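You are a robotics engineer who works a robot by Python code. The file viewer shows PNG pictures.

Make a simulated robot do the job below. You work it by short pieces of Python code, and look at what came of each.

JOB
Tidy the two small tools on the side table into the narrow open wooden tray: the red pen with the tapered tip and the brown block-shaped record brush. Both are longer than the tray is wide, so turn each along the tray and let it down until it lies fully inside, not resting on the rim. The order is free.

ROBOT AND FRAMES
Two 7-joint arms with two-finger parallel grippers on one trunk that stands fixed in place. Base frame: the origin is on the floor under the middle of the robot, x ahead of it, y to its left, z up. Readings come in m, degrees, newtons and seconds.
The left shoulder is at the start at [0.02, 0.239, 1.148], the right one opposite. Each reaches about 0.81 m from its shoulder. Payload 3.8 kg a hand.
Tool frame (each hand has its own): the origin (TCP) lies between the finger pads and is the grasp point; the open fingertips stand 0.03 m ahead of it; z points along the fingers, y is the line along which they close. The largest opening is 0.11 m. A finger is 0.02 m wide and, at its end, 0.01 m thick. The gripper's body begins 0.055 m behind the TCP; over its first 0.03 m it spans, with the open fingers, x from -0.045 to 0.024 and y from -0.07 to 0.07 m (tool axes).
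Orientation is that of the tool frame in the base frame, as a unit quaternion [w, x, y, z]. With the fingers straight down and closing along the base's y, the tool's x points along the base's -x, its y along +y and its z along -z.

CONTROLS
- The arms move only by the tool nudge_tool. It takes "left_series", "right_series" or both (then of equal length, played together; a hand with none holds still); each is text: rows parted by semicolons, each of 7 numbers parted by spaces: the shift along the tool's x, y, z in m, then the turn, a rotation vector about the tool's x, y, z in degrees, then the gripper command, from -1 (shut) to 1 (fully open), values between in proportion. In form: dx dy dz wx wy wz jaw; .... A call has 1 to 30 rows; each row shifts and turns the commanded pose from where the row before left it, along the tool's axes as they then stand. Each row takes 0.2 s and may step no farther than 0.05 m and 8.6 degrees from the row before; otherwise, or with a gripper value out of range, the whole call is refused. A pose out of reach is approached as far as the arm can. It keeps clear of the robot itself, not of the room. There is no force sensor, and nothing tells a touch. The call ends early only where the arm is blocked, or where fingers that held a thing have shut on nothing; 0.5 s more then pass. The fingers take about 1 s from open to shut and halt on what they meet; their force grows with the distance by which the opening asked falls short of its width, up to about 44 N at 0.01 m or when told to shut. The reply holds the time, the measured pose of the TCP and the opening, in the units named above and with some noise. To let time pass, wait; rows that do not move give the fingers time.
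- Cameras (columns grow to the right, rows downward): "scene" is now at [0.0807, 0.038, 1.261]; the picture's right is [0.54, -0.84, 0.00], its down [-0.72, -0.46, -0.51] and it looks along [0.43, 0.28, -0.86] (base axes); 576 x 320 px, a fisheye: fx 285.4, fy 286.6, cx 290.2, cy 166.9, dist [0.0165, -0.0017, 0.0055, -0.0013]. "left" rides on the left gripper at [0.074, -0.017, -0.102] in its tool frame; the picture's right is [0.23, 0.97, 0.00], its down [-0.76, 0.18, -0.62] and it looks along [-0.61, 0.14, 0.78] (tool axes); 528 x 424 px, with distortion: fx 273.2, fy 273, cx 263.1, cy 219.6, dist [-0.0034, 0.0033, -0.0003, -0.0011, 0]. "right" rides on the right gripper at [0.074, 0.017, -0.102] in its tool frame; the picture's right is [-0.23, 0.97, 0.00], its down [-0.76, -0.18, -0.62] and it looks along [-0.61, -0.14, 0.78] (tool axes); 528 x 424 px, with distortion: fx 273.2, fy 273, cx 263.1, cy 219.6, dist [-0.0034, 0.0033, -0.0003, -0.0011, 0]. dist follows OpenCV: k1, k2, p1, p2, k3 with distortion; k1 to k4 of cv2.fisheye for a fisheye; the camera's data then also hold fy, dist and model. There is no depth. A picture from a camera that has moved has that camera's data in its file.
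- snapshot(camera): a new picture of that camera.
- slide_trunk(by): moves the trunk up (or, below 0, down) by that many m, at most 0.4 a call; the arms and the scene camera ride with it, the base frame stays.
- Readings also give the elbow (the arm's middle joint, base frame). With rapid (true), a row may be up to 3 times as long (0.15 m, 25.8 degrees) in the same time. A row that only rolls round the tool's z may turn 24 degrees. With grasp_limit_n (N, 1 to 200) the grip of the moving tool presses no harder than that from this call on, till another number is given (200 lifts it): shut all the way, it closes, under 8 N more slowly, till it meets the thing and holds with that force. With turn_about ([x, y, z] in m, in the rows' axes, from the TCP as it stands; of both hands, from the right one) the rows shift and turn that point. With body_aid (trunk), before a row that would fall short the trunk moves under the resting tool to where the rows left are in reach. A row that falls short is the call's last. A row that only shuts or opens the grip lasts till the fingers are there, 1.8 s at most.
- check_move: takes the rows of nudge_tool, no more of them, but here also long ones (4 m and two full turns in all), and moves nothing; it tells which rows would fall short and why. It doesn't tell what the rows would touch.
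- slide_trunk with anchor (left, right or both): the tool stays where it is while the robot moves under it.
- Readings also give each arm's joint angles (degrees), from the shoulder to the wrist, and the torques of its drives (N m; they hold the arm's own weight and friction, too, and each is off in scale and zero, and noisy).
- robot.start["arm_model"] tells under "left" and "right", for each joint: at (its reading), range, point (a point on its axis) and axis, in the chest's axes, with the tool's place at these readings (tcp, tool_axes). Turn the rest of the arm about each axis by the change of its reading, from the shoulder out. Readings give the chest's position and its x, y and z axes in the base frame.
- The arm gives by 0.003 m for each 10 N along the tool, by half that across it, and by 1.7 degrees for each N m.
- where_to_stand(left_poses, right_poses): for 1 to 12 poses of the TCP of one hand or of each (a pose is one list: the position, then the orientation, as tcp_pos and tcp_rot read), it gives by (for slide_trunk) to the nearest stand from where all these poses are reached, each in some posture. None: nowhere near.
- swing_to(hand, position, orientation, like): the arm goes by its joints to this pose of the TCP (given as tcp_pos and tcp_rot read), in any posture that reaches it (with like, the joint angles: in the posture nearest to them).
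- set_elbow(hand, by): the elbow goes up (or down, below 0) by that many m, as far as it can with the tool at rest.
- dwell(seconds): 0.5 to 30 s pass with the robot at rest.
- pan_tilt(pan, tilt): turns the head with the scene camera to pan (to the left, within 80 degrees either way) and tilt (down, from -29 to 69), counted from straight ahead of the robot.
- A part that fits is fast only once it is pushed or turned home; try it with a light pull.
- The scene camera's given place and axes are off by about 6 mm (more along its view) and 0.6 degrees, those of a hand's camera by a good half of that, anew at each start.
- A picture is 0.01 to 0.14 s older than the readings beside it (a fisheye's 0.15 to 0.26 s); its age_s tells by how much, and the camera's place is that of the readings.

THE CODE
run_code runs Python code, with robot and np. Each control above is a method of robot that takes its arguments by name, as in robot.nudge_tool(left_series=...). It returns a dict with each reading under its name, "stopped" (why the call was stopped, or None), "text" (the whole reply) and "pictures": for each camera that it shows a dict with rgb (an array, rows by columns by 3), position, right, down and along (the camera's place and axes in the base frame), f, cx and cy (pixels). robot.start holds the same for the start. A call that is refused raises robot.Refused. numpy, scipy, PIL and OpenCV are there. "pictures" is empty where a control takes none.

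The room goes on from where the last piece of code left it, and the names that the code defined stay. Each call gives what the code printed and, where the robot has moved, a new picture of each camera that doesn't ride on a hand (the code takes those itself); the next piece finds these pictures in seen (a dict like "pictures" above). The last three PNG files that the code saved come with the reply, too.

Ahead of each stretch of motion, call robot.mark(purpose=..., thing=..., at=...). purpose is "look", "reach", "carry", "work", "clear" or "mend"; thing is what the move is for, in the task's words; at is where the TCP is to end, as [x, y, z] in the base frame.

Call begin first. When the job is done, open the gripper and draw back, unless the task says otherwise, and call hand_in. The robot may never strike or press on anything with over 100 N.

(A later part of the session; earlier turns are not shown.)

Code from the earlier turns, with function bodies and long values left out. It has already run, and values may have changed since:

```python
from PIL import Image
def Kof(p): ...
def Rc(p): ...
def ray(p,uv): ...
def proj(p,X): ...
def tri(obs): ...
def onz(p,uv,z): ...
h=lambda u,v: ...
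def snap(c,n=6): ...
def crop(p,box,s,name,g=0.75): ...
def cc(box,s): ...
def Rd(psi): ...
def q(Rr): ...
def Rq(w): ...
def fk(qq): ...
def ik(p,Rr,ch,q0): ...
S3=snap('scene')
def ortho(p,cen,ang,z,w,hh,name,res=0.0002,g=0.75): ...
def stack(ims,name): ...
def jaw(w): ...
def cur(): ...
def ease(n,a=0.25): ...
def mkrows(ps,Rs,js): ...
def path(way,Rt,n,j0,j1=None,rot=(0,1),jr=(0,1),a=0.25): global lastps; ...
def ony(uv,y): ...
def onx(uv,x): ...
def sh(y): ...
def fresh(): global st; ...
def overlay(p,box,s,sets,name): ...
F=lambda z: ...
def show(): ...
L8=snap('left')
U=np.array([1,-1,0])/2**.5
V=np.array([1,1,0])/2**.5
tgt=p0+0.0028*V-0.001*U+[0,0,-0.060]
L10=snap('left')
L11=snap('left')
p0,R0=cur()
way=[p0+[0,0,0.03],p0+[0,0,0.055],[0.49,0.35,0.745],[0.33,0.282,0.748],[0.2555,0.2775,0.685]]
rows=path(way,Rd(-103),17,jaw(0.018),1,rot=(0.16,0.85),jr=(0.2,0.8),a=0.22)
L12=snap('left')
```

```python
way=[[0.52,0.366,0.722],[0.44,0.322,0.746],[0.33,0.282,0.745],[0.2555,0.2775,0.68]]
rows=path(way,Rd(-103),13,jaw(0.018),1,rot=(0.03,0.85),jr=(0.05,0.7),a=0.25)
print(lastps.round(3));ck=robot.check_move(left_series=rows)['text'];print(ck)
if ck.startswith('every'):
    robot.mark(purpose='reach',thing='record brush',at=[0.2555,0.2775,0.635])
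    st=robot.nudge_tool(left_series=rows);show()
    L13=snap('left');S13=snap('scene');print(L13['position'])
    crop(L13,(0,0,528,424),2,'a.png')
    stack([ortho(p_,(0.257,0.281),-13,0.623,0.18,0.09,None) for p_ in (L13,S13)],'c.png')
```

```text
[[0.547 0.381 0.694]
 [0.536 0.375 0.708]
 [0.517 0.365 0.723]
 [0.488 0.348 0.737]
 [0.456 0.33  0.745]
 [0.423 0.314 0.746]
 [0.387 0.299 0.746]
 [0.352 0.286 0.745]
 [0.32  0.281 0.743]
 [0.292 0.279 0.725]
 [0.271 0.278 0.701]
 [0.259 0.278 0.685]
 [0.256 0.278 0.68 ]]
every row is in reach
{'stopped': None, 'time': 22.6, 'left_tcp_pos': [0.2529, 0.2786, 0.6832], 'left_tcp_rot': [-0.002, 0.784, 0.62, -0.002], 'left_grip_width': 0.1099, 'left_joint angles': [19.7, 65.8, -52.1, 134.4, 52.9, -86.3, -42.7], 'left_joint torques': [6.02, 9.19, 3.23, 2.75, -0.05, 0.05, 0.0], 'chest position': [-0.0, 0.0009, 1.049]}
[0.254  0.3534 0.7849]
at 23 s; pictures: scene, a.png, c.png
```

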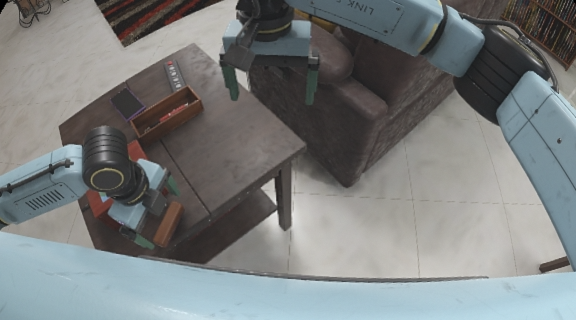

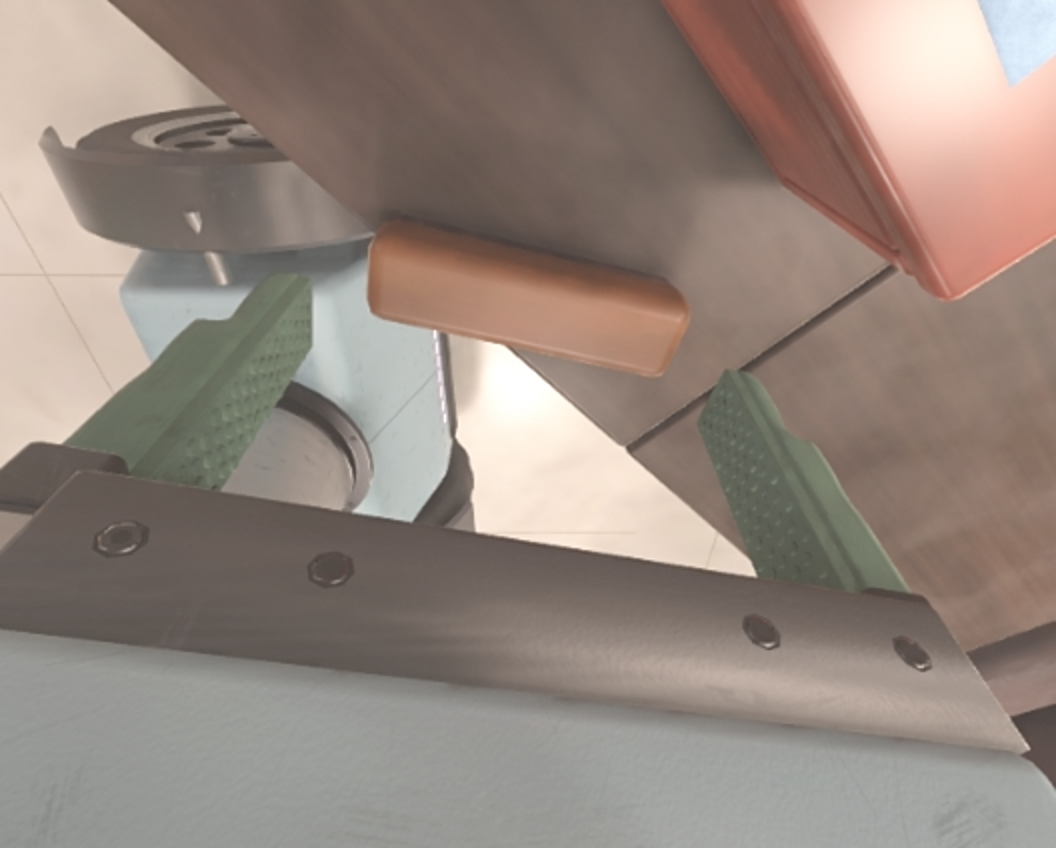

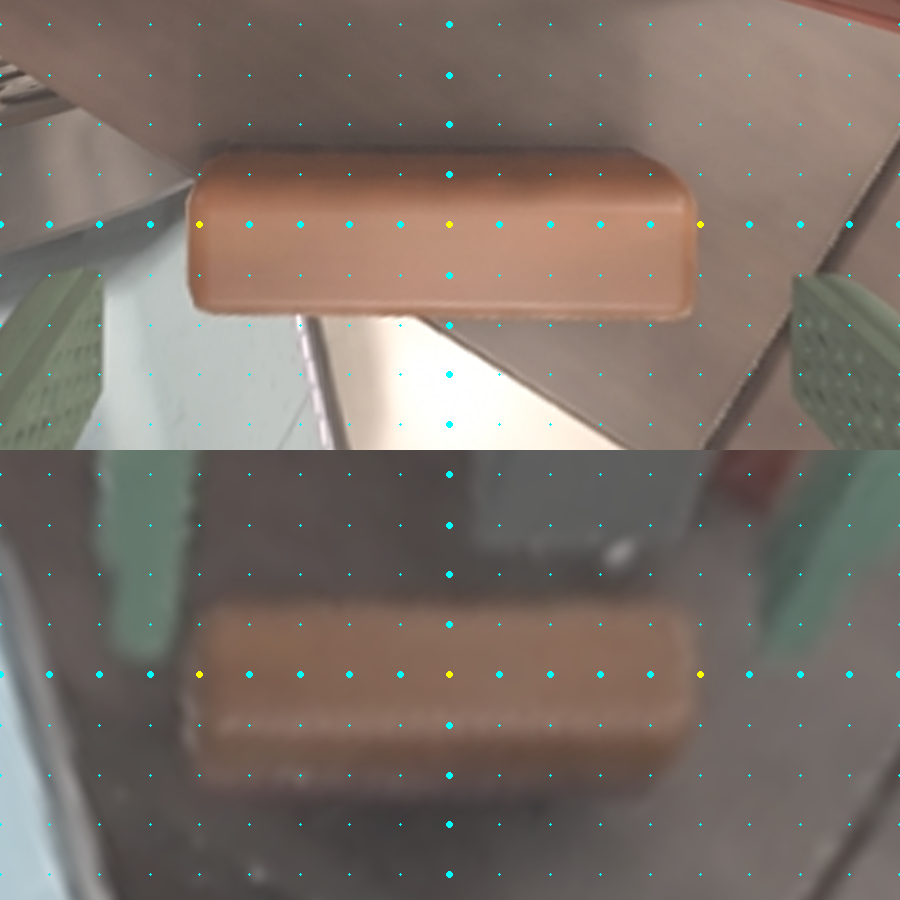

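```python
ub=np.array([np.cos(np.radians(-13)),np.sin(np.radians(-13)),0]);vb=np.array([-ub[1],ub[0],0])
p0,R0=cur();tgt=p0+0.002*ub-0.001*vb;tgt[2]=0.661
robot.mark(purpose='reach',thing='record brush',at=[float(tgt[0]),float(tgt[1]),0.637])
st=robot.nudge_tool(left_series=path([tgt],Rd(-103.5),2,1,a=0.4));show()
L14=snap('left');print(L14['position'])
crop(L14,(0,0,528,424),2,'a.png')
stack([ortho(p_,(0.257,0.281),-13,0.626,0.18,0.09,None) for p_ in (L14,L13)],'c.png')
```

```text
{'stopped': None, 'time': 23.4, 'left_tcp_pos': [0.2565, 0.2763, 0.6613], 'left_tcp_rot': [-0.001, 0.784, 0.62, -0.003], 'left_grip_width': 0.1099, 'left_joint angles': [18.5, 63.9, -53.6, 131.1, 50.1, -84.3, -43.8], 'left_joint torques': [5.55, 9.25, 3.53, 3.06, -0.12, 0.03, -0.02], 'chest position': [-0.0, 0.0009, 1.049]}
[0.2578 0.3516 0.7624]
at 23 s; pictures: scene, a.png, c.png
```

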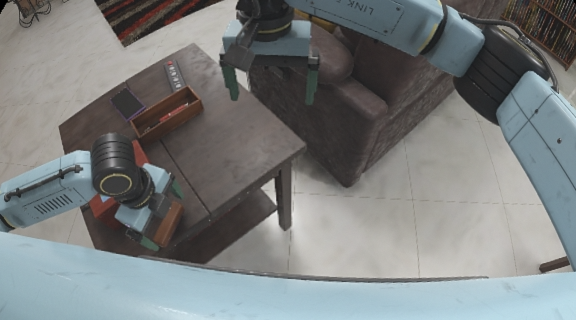

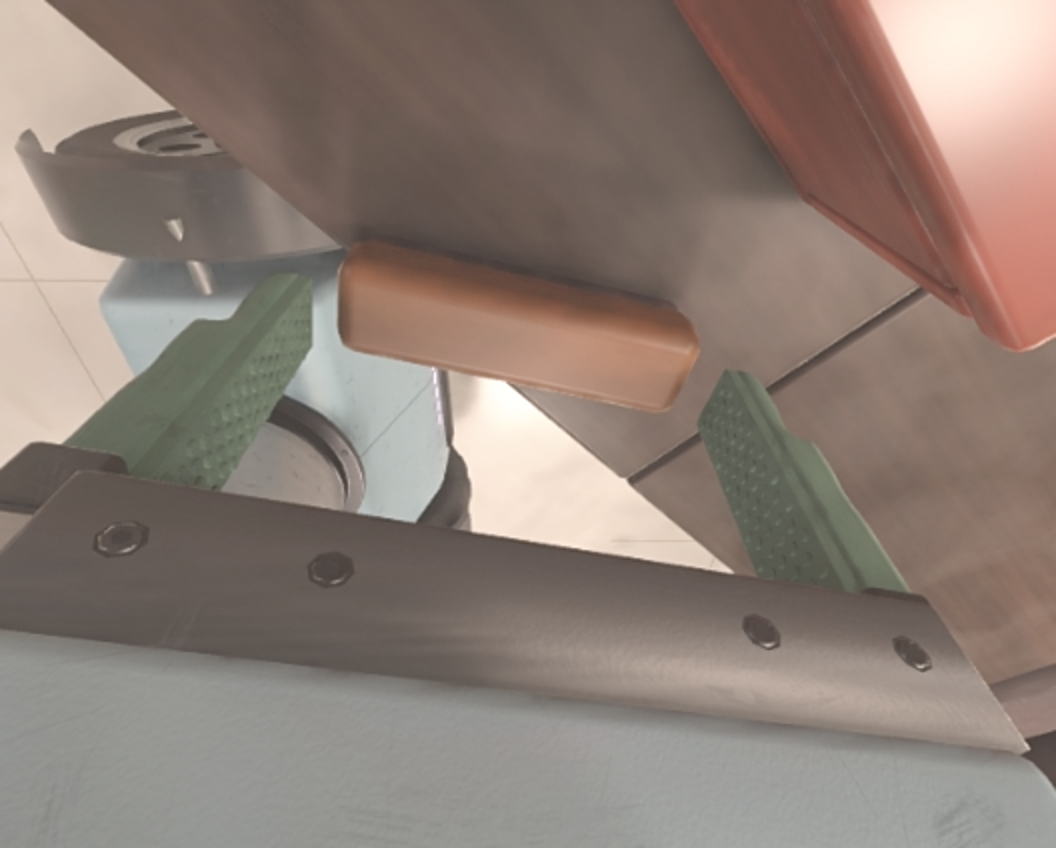

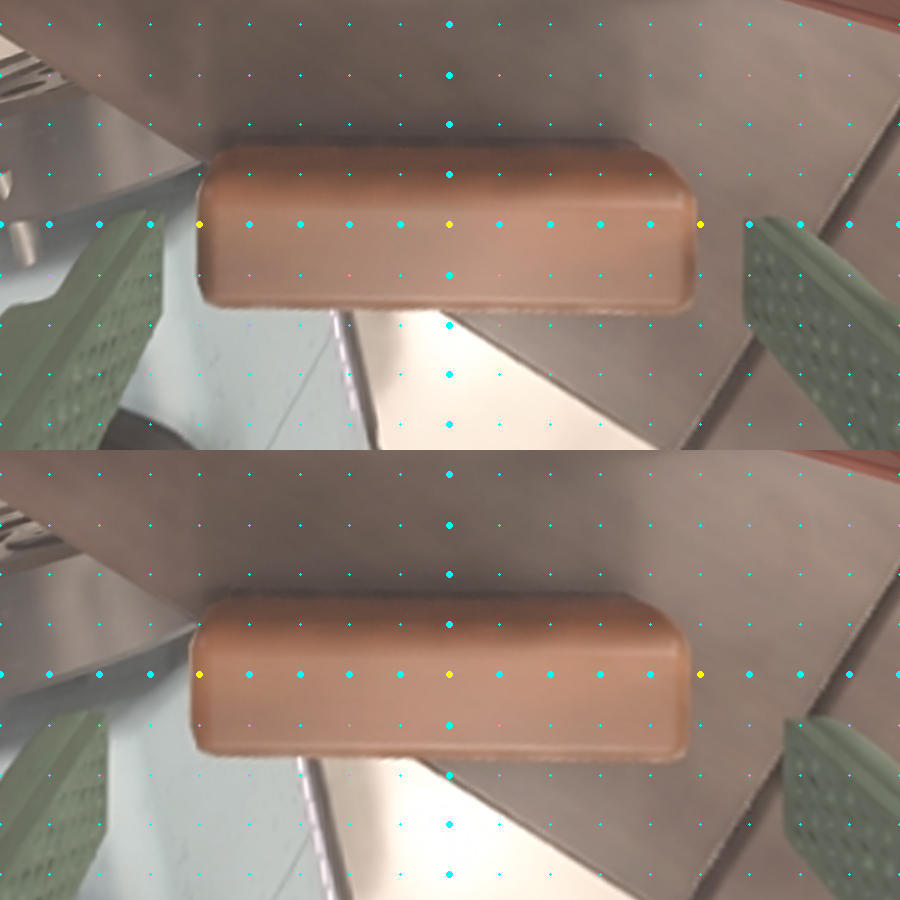

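```python
p0,R0=cur();tgt=p0-0.0005*ub;tgt[2]=0.636
st=robot.nudge_tool(left_series=path([tgt],Rd(-103.8),3,1,a=0.4));show()
L15=snap('left',3);print(L15['position'])
roi=L15['rgb'][170:185,220:290].reshape(-1,3).mean(0);print(roi)
if st['stopped'] is None and roi[0]-roi[2]>45:
    st=robot.nudge_tool(left_series='0 0 0 0 0 0 -1',grasp_limit_n=15);show()
L16=snap('left');print(L16['position'])
crop(L16,(0,0,528,424),2,'a.png')
stack([ortho(p_,(0.257,0.281),-13,0.626,0.18,0.09,None) for p_ in (L15,L16)],'c.png')
```

```text
{'stopped': None, 'time': 24.5, 'left_tcp_pos': [0.2564, 0.276, 0.6363], 'left_tcp_rot': [0.001, 0.787, 0.617, 0.002], 'left_grip_width': 0.1099, 'left_joint angles': [16.8, 62.4, -55.3, 127.8, 46.6, -81.4, -45.1], 'left_joint torques': [6.3, 8.93, 3.38, 3.34, 0.01, -0.04, -0.02], 'chest position': [-0.0, 0.0009, 1.049]}
[0.2573 0.3525 0.7373]
[110.57904762  72.6552381   56.79238095]
{'stopped': None, 'time': 25.5, 'left_tcp_pos': [0.2565, 0.276, 0.6365], 'left_tcp_rot': [0.001, 0.787, 0.617, 0.002], 'left_grip_width': 0.0992, 'left_joint angles': [16.8, 62.4, -55.3, 127.8, 46.6, -81.4, -45.2], 'left_joint torques': [6.15, 8.93, 3.11, 3.13, 0.01, -0.04, -0.05], 'chest position': [-0.0, 0.0009, 1.049]}
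[0.2575 0.3525 0.7375]
at 26 s; pictures: scene, a.png, c.png
```

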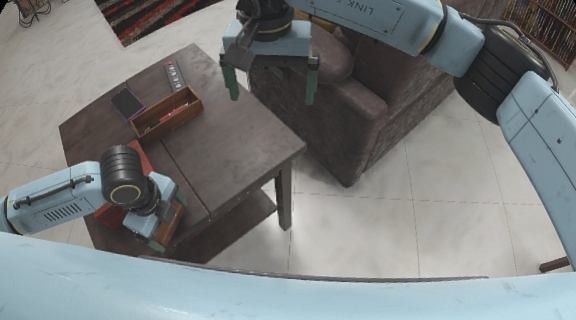

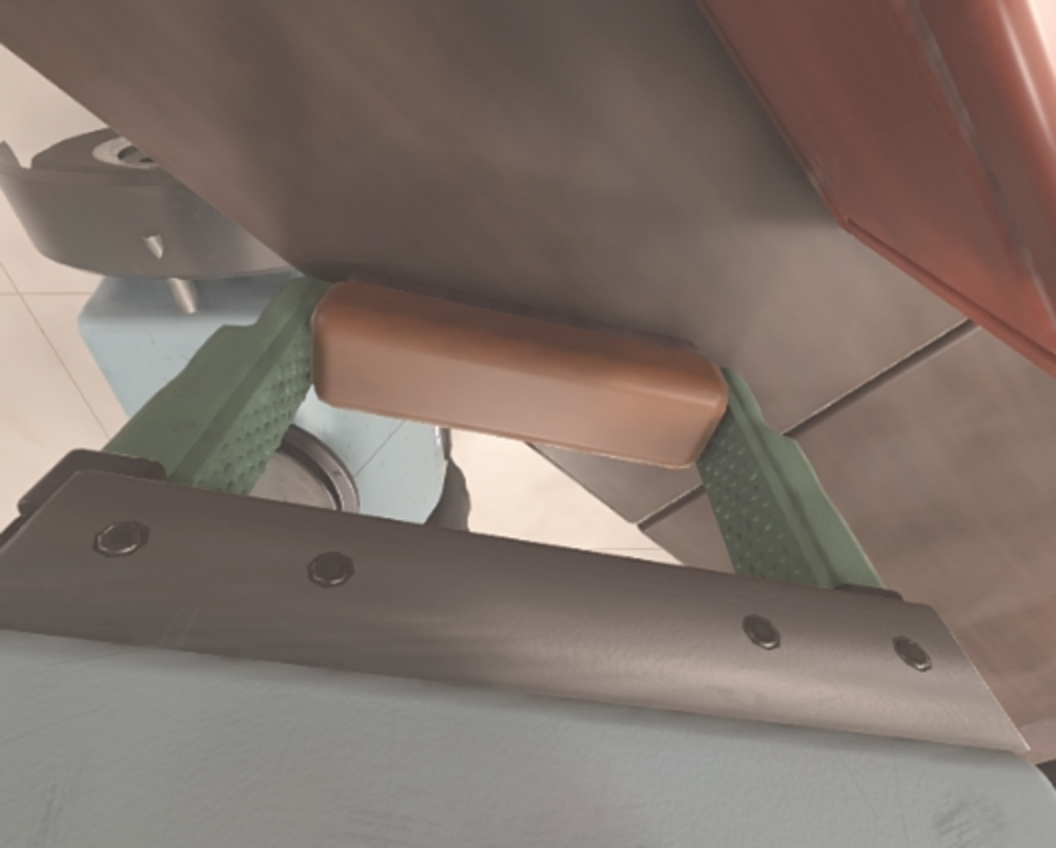

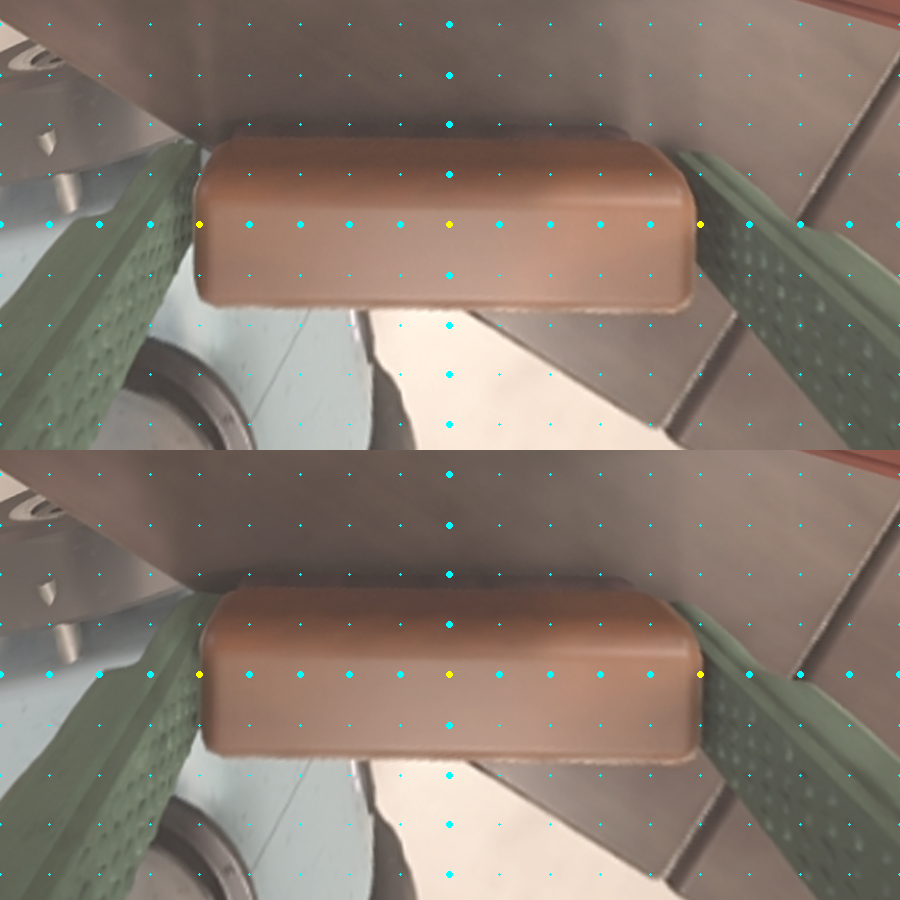

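```python
p0,R0=cur();tgt=np.array([0.543,0.374,0.70])-0.0125*V-0.001*U
rows=path([p0+[0.002,-0.002,0.04],[0.30,0.268,0.738],[0.40,0.29,0.752],[0.49,0.34,0.735],tgt],Rd(-135.3),15,-1,rot=(0.2,0.92))
print(lastps.round(3));ck=robot.check_move(left_series=rows)['text'];print(ck)
if ck.startswith('every'):
    robot.mark(purpose='carry',thing='record brush',at=[float(tgt[0]),float(tgt[1]),0.642])
    st=robot.nudge_tool(left_series=rows);show()
    L17=snap('left');S17=snap('scene');R17=snap('right');print(L17['position'])
    crop(L17,(0,0,528,424),2,'a.png');crop(R17,(380,60,528,230),5,'b.png')
    stack([ortho(L17,(0.543,0.374),-45,z,0.22,0.10,None) for z in (0.645,0.611,0.626+L17['position'][2]-L16['position'][2])],'c.png')
```

```text
[[0.257 0.276 0.641]
 [0.257 0.275 0.655]
 [0.259 0.274 0.677]
 [0.271 0.271 0.709]
 [0.294 0.268 0.735]
 [0.322 0.27  0.744]
 [0.356 0.277 0.749]
 [0.392 0.287 0.752]
 [0.423 0.299 0.751]
 [0.453 0.317 0.746]
 [0.481 0.335 0.738]
 [0.505 0.349 0.727]
 [0.521 0.359 0.713]
 [0.53  0.364 0.703]
 [0.533 0.366 0.7  ]]
every row is in reach
{'stopped': None, 'time': 29.0, 'left_tcp_pos': [0.532, 0.3664, 0.7004], 'left_tcp_rot': [-0.002, 0.924, 0.382, 0.002], 'left_grip_width': 0.0992, 'left_joint angles': [53.9, 40.8, -53.8, 67.0, 61.2, -88.7, -117.2], 'left_joint torques': [15.74, 4.84, 3.9, 2.19, -0.19, 0.07, 0.01], 'chest position': [-0.0, 0.0009, 1.049]}
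[0.5727 0.4299 0.8012]
at 29 s; pictures: scene, a.png, b.png, c.png
```

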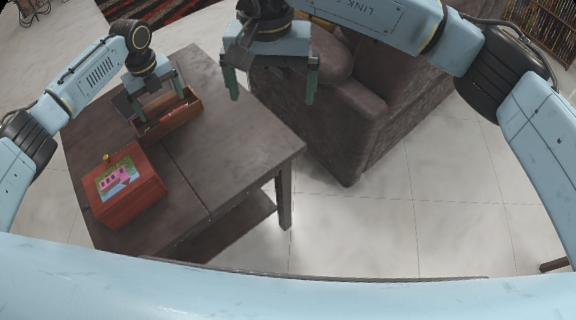

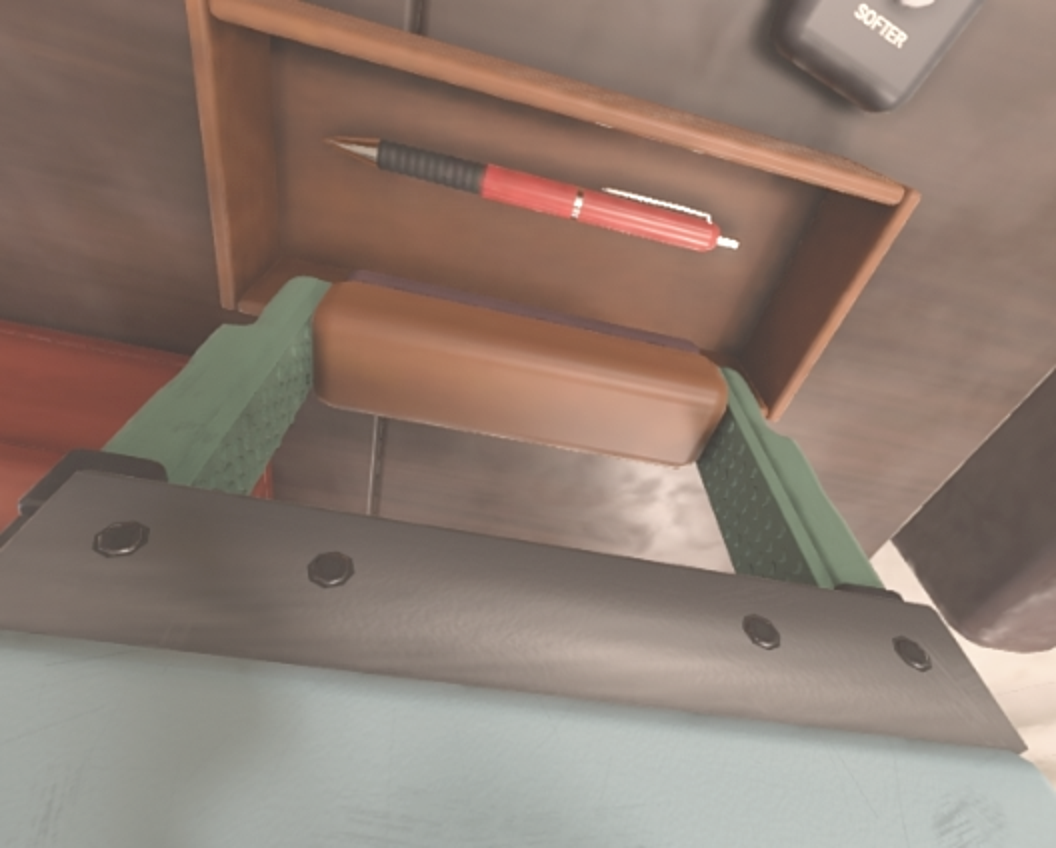

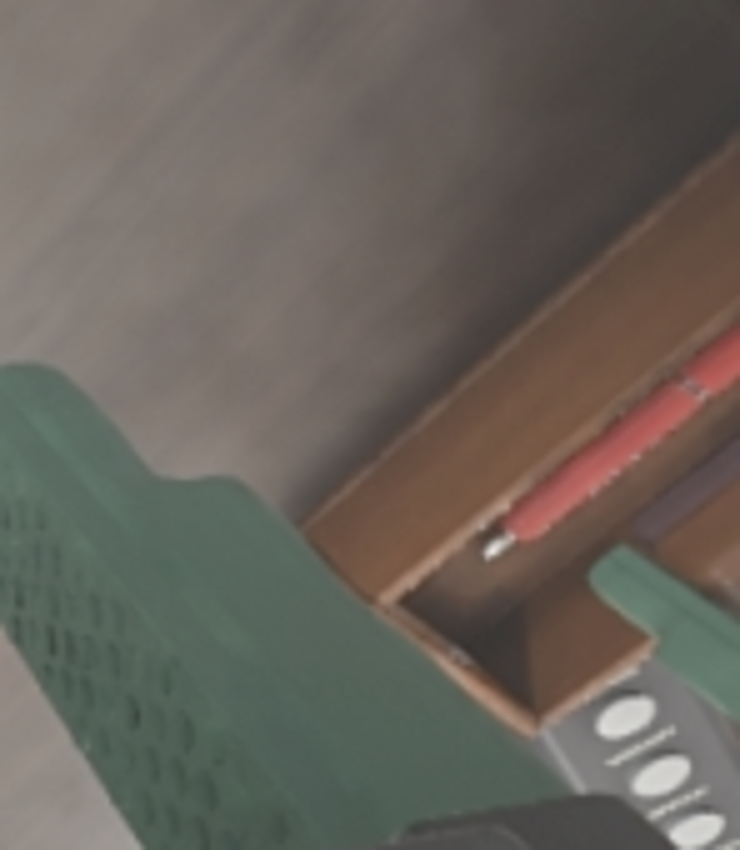

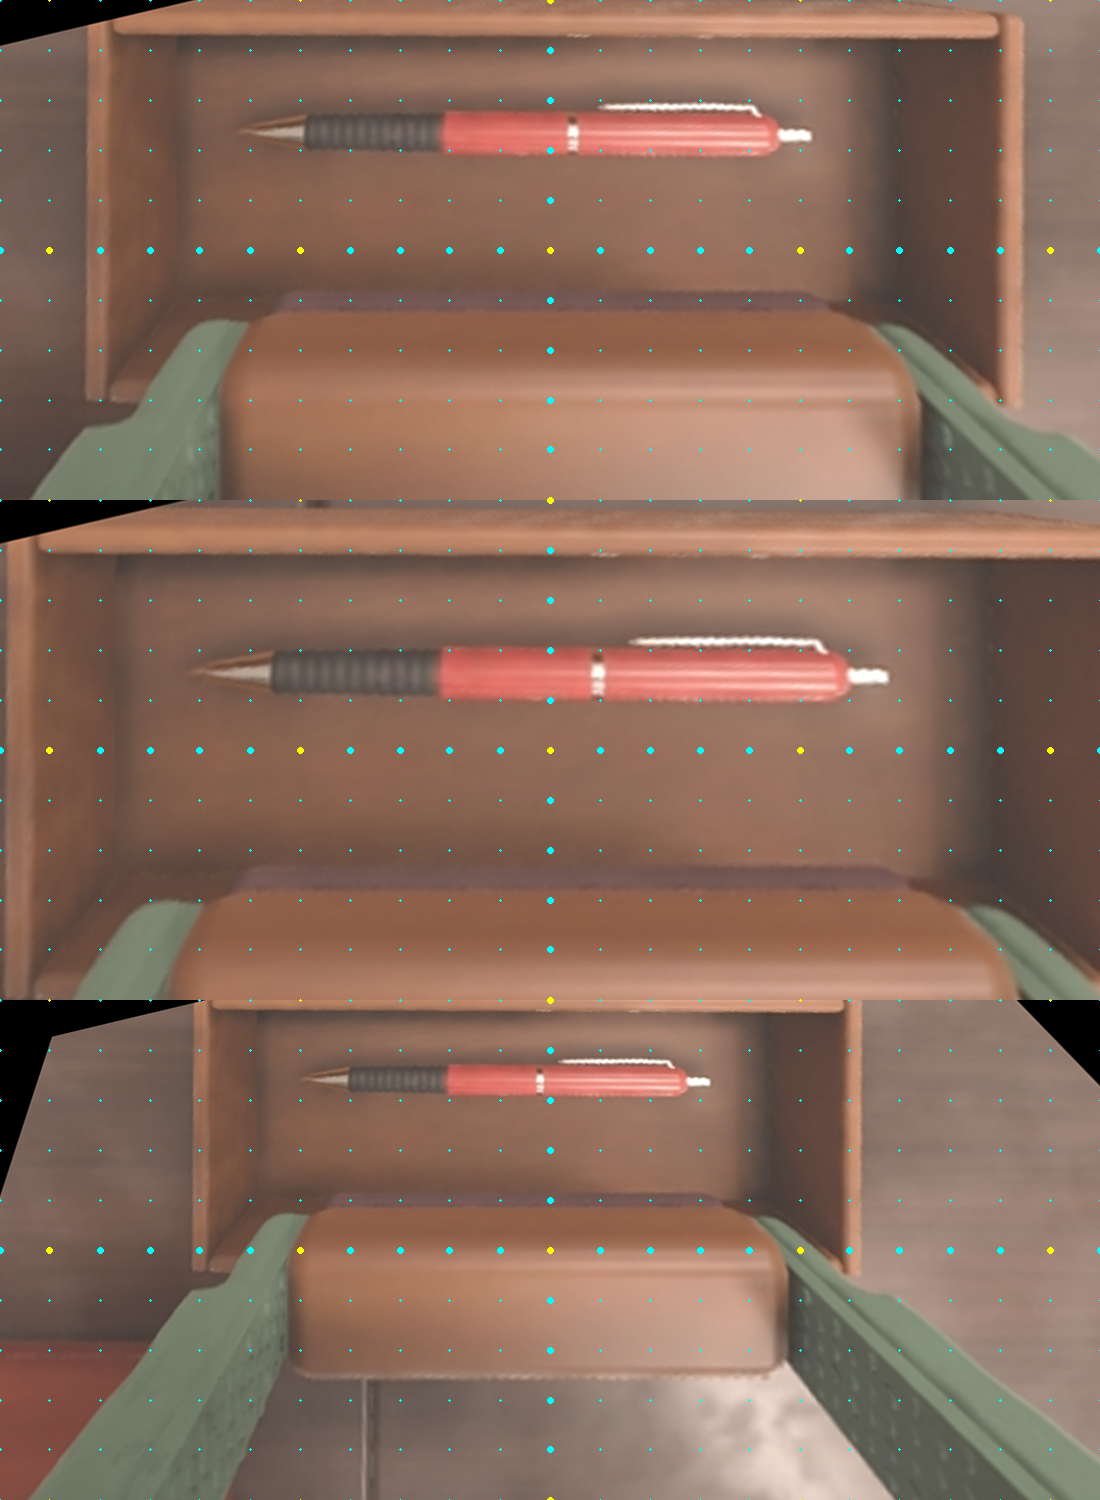

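```python
p0,R0=cur();o=0.0045*V+0.0015*U;tgt=p0+o+[0,0,-0.0585]
robot.mark(purpose='carry',thing='record brush',at=tgt.round(4).tolist())
rows=path([p0+o+[0,0,-0.012],p0+o+[0,0,-0.03],tgt],Rd(-135.3),7,-1,a=0.4);print(lastps.round(4))
st=robot.nudge_tool(left_series=rows);show()
L18=snap('left');R18=snap('right');print(L18['position'])
crop(L18,(0,0,528,424),2,'a.png');crop(R18,(380,60,528,230),5,'b.png')
stack([ortho(L18,(0.543,0.374),-45,z,0.22,0.10,None) for z in (0.645,0.606)],'c.png')
```

```text
[[0.5332 0.367  0.6981]
 [0.5359 0.3684 0.6911]
 [0.5362 0.3685 0.6787]
 [0.5362 0.3685 0.6646]
 [0.5362 0.3685 0.652 ]
 [0.5362 0.3685 0.6444]
 [0.5362 0.3685 0.6419]]
{'stopped': None, 'time': 30.8, 'left_tcp_pos': [0.5374, 0.3679, 0.6407], 'left_tcp_rot': [0.001, 0.925, 0.38, 0.001], 'left_grip_width': 0.0992, 'left_joint angles': [51.7, 35.8, -54.8, 55.7, 59.4, -80.9, -122.6], 'left_joint torques': [15.04, 4.18, 3.19, 1.89, -0.14, 0.3, -0.08], 'chest position': [-0.0003, 0.0008, 1.049]}
[0.5779 0.4329 0.741 ]
at 31 s; pictures: scene, a.png, b.png, c.png
```

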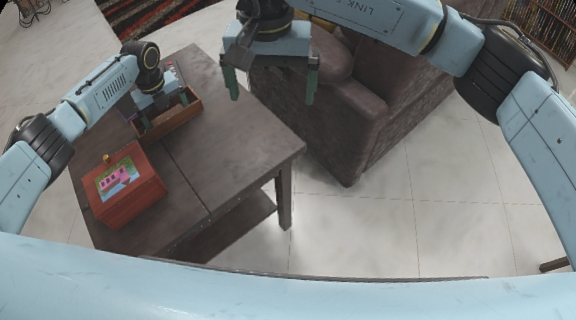

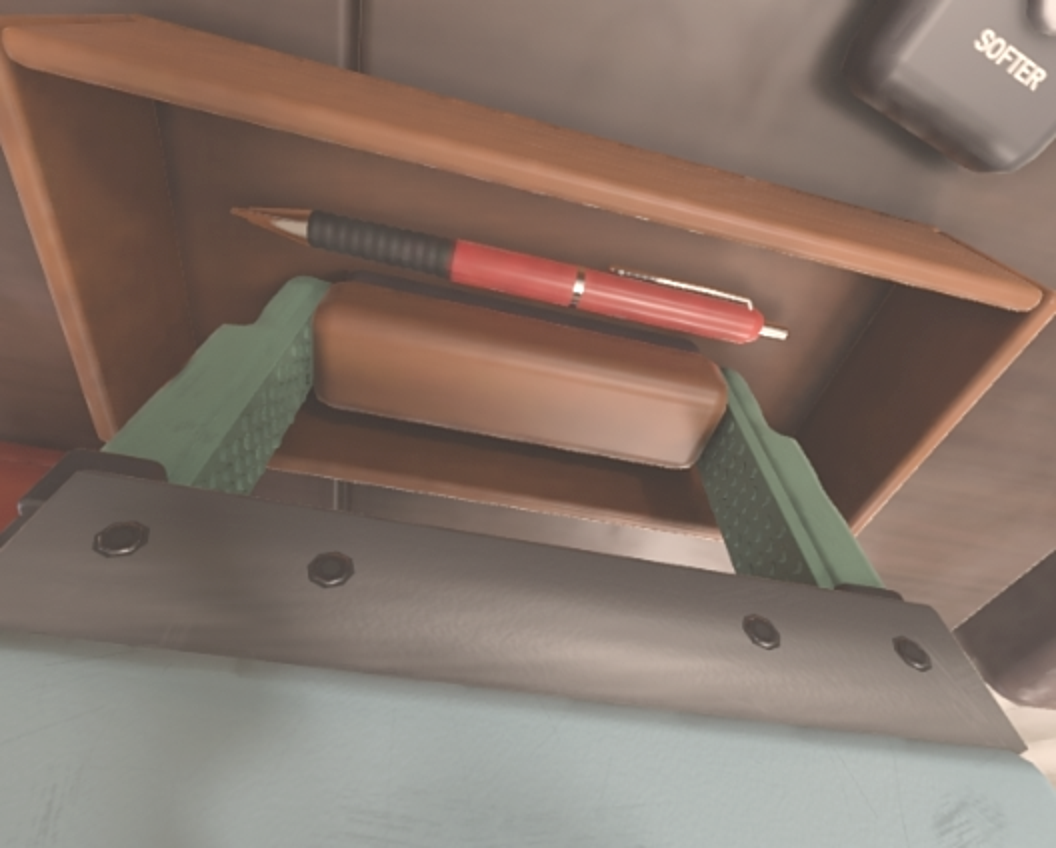

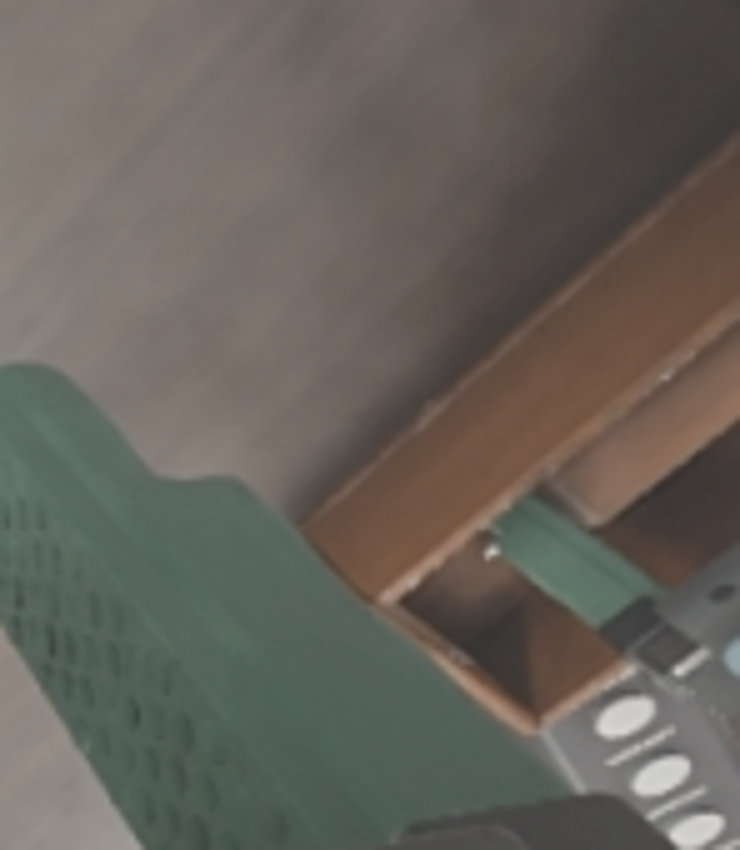

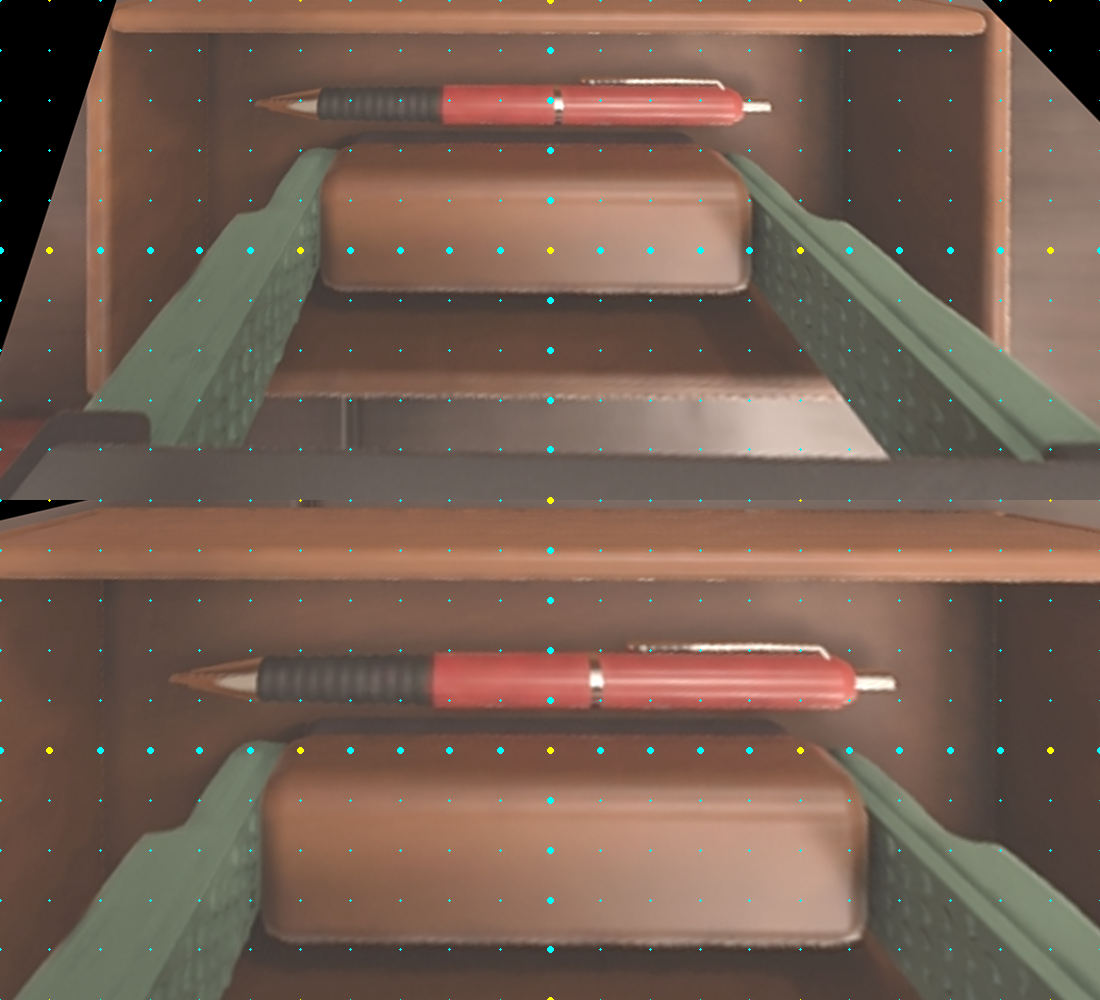

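```python
p0,R0=cur();tgt=p0+[-0.03,0.02,0.16]
robot.mark(purpose='clear',thing='record brush',at=tgt.round(4).tolist())
rows='0 0 0 0 0 0 1; '+path([p0+[0,0,0.03],p0+[0,0,0.065],tgt],R0,8,1,a=0.35)
st=robot.nudge_tool(left_series=rows);show()
L19=snap('left');S19=snap('scene')
crop(L19,(0,0,528,424),2,'a.png')
crop(S19,(50,30,330,270),3,'t1.png');crop(S3,(50,30,330,270),3,'t2.png')
stack([Image.open('t2.png'),Image.open('t1.png')],'b.png')
crop(L19,(0,0,528,424),2,'a.png')
ortho(L19,(0.543,0.374),-45,0.645,0.22,0.12,'c.png')
```

```text
{'stopped': None, 'time': 33.1, 'left_tcp_pos': [0.5084, 0.3894, 0.8], 'left_tcp_rot': [0.001, 0.925, 0.38, 0.002], 'left_grip_width': 0.1095, 'left_joint angles': [57.8, 49.3, -48.6, 79.9, 66.6, -100.7, -114.6], 'left_joint torques': [14.33, 6.33, 4.2, 1.88, 0.02, 0.01, -0.08], 'chest position': [-0.0, 0.0008, 1.049]}
at 33 s; pictures: scene, b.png, a.png, c.png
```

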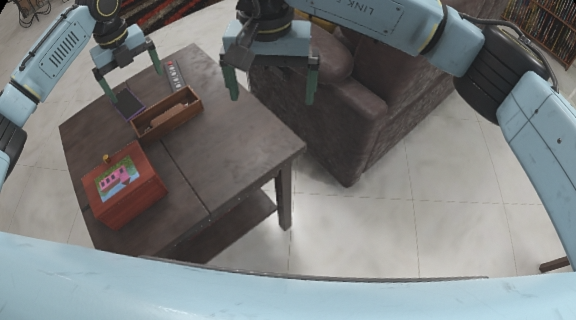

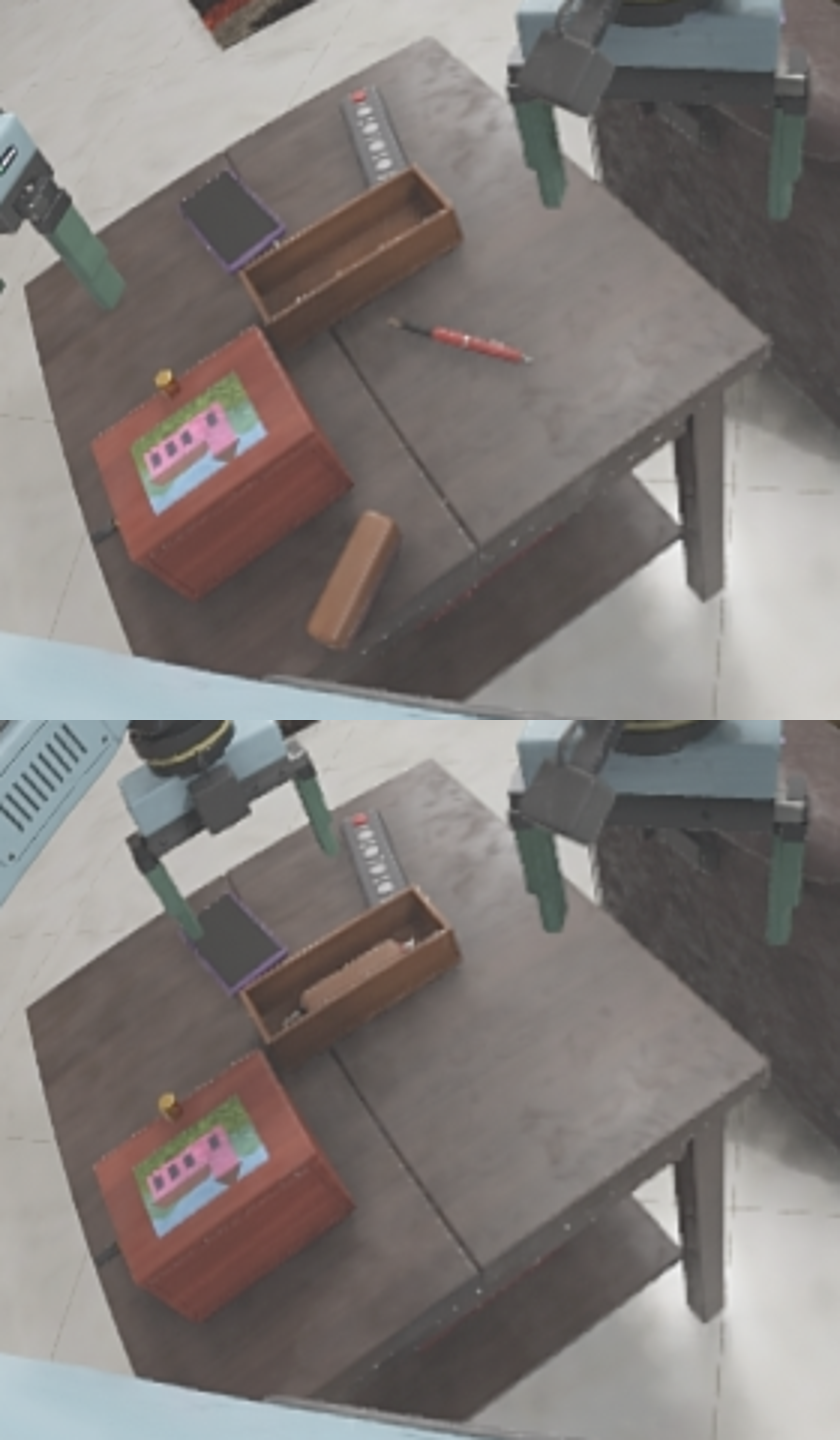

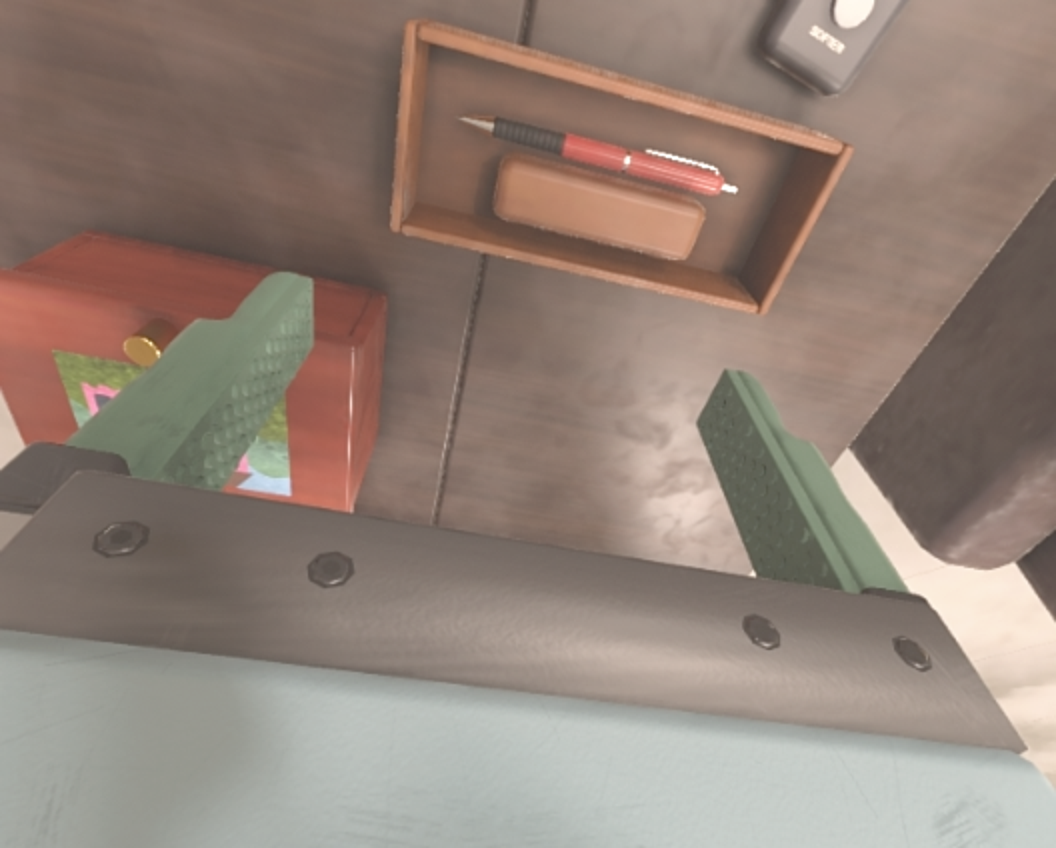

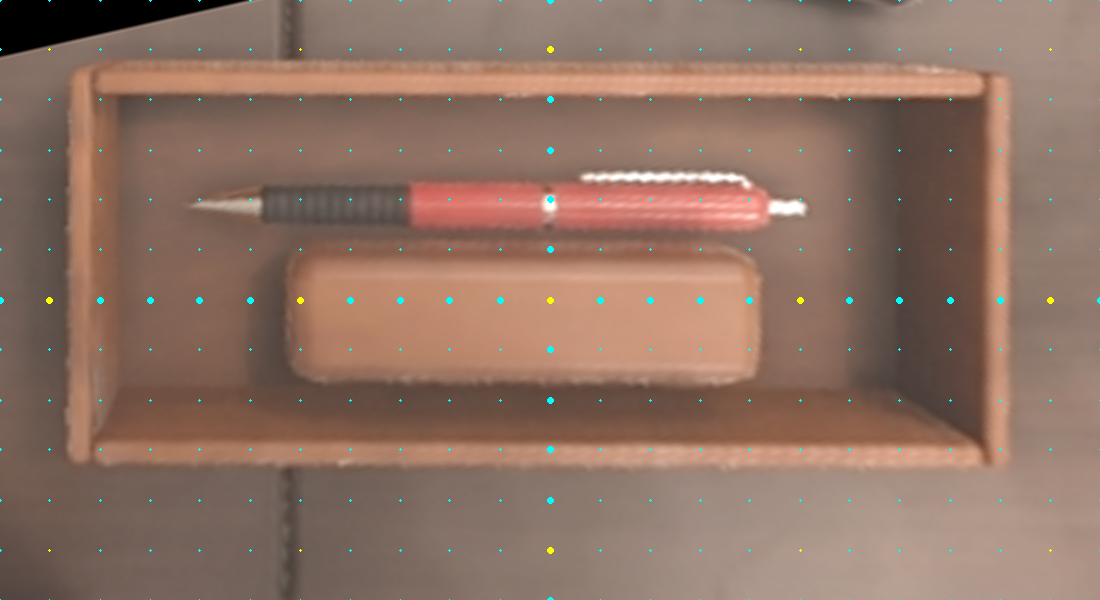

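Request:
hand_in()

```text
Handed in.
```

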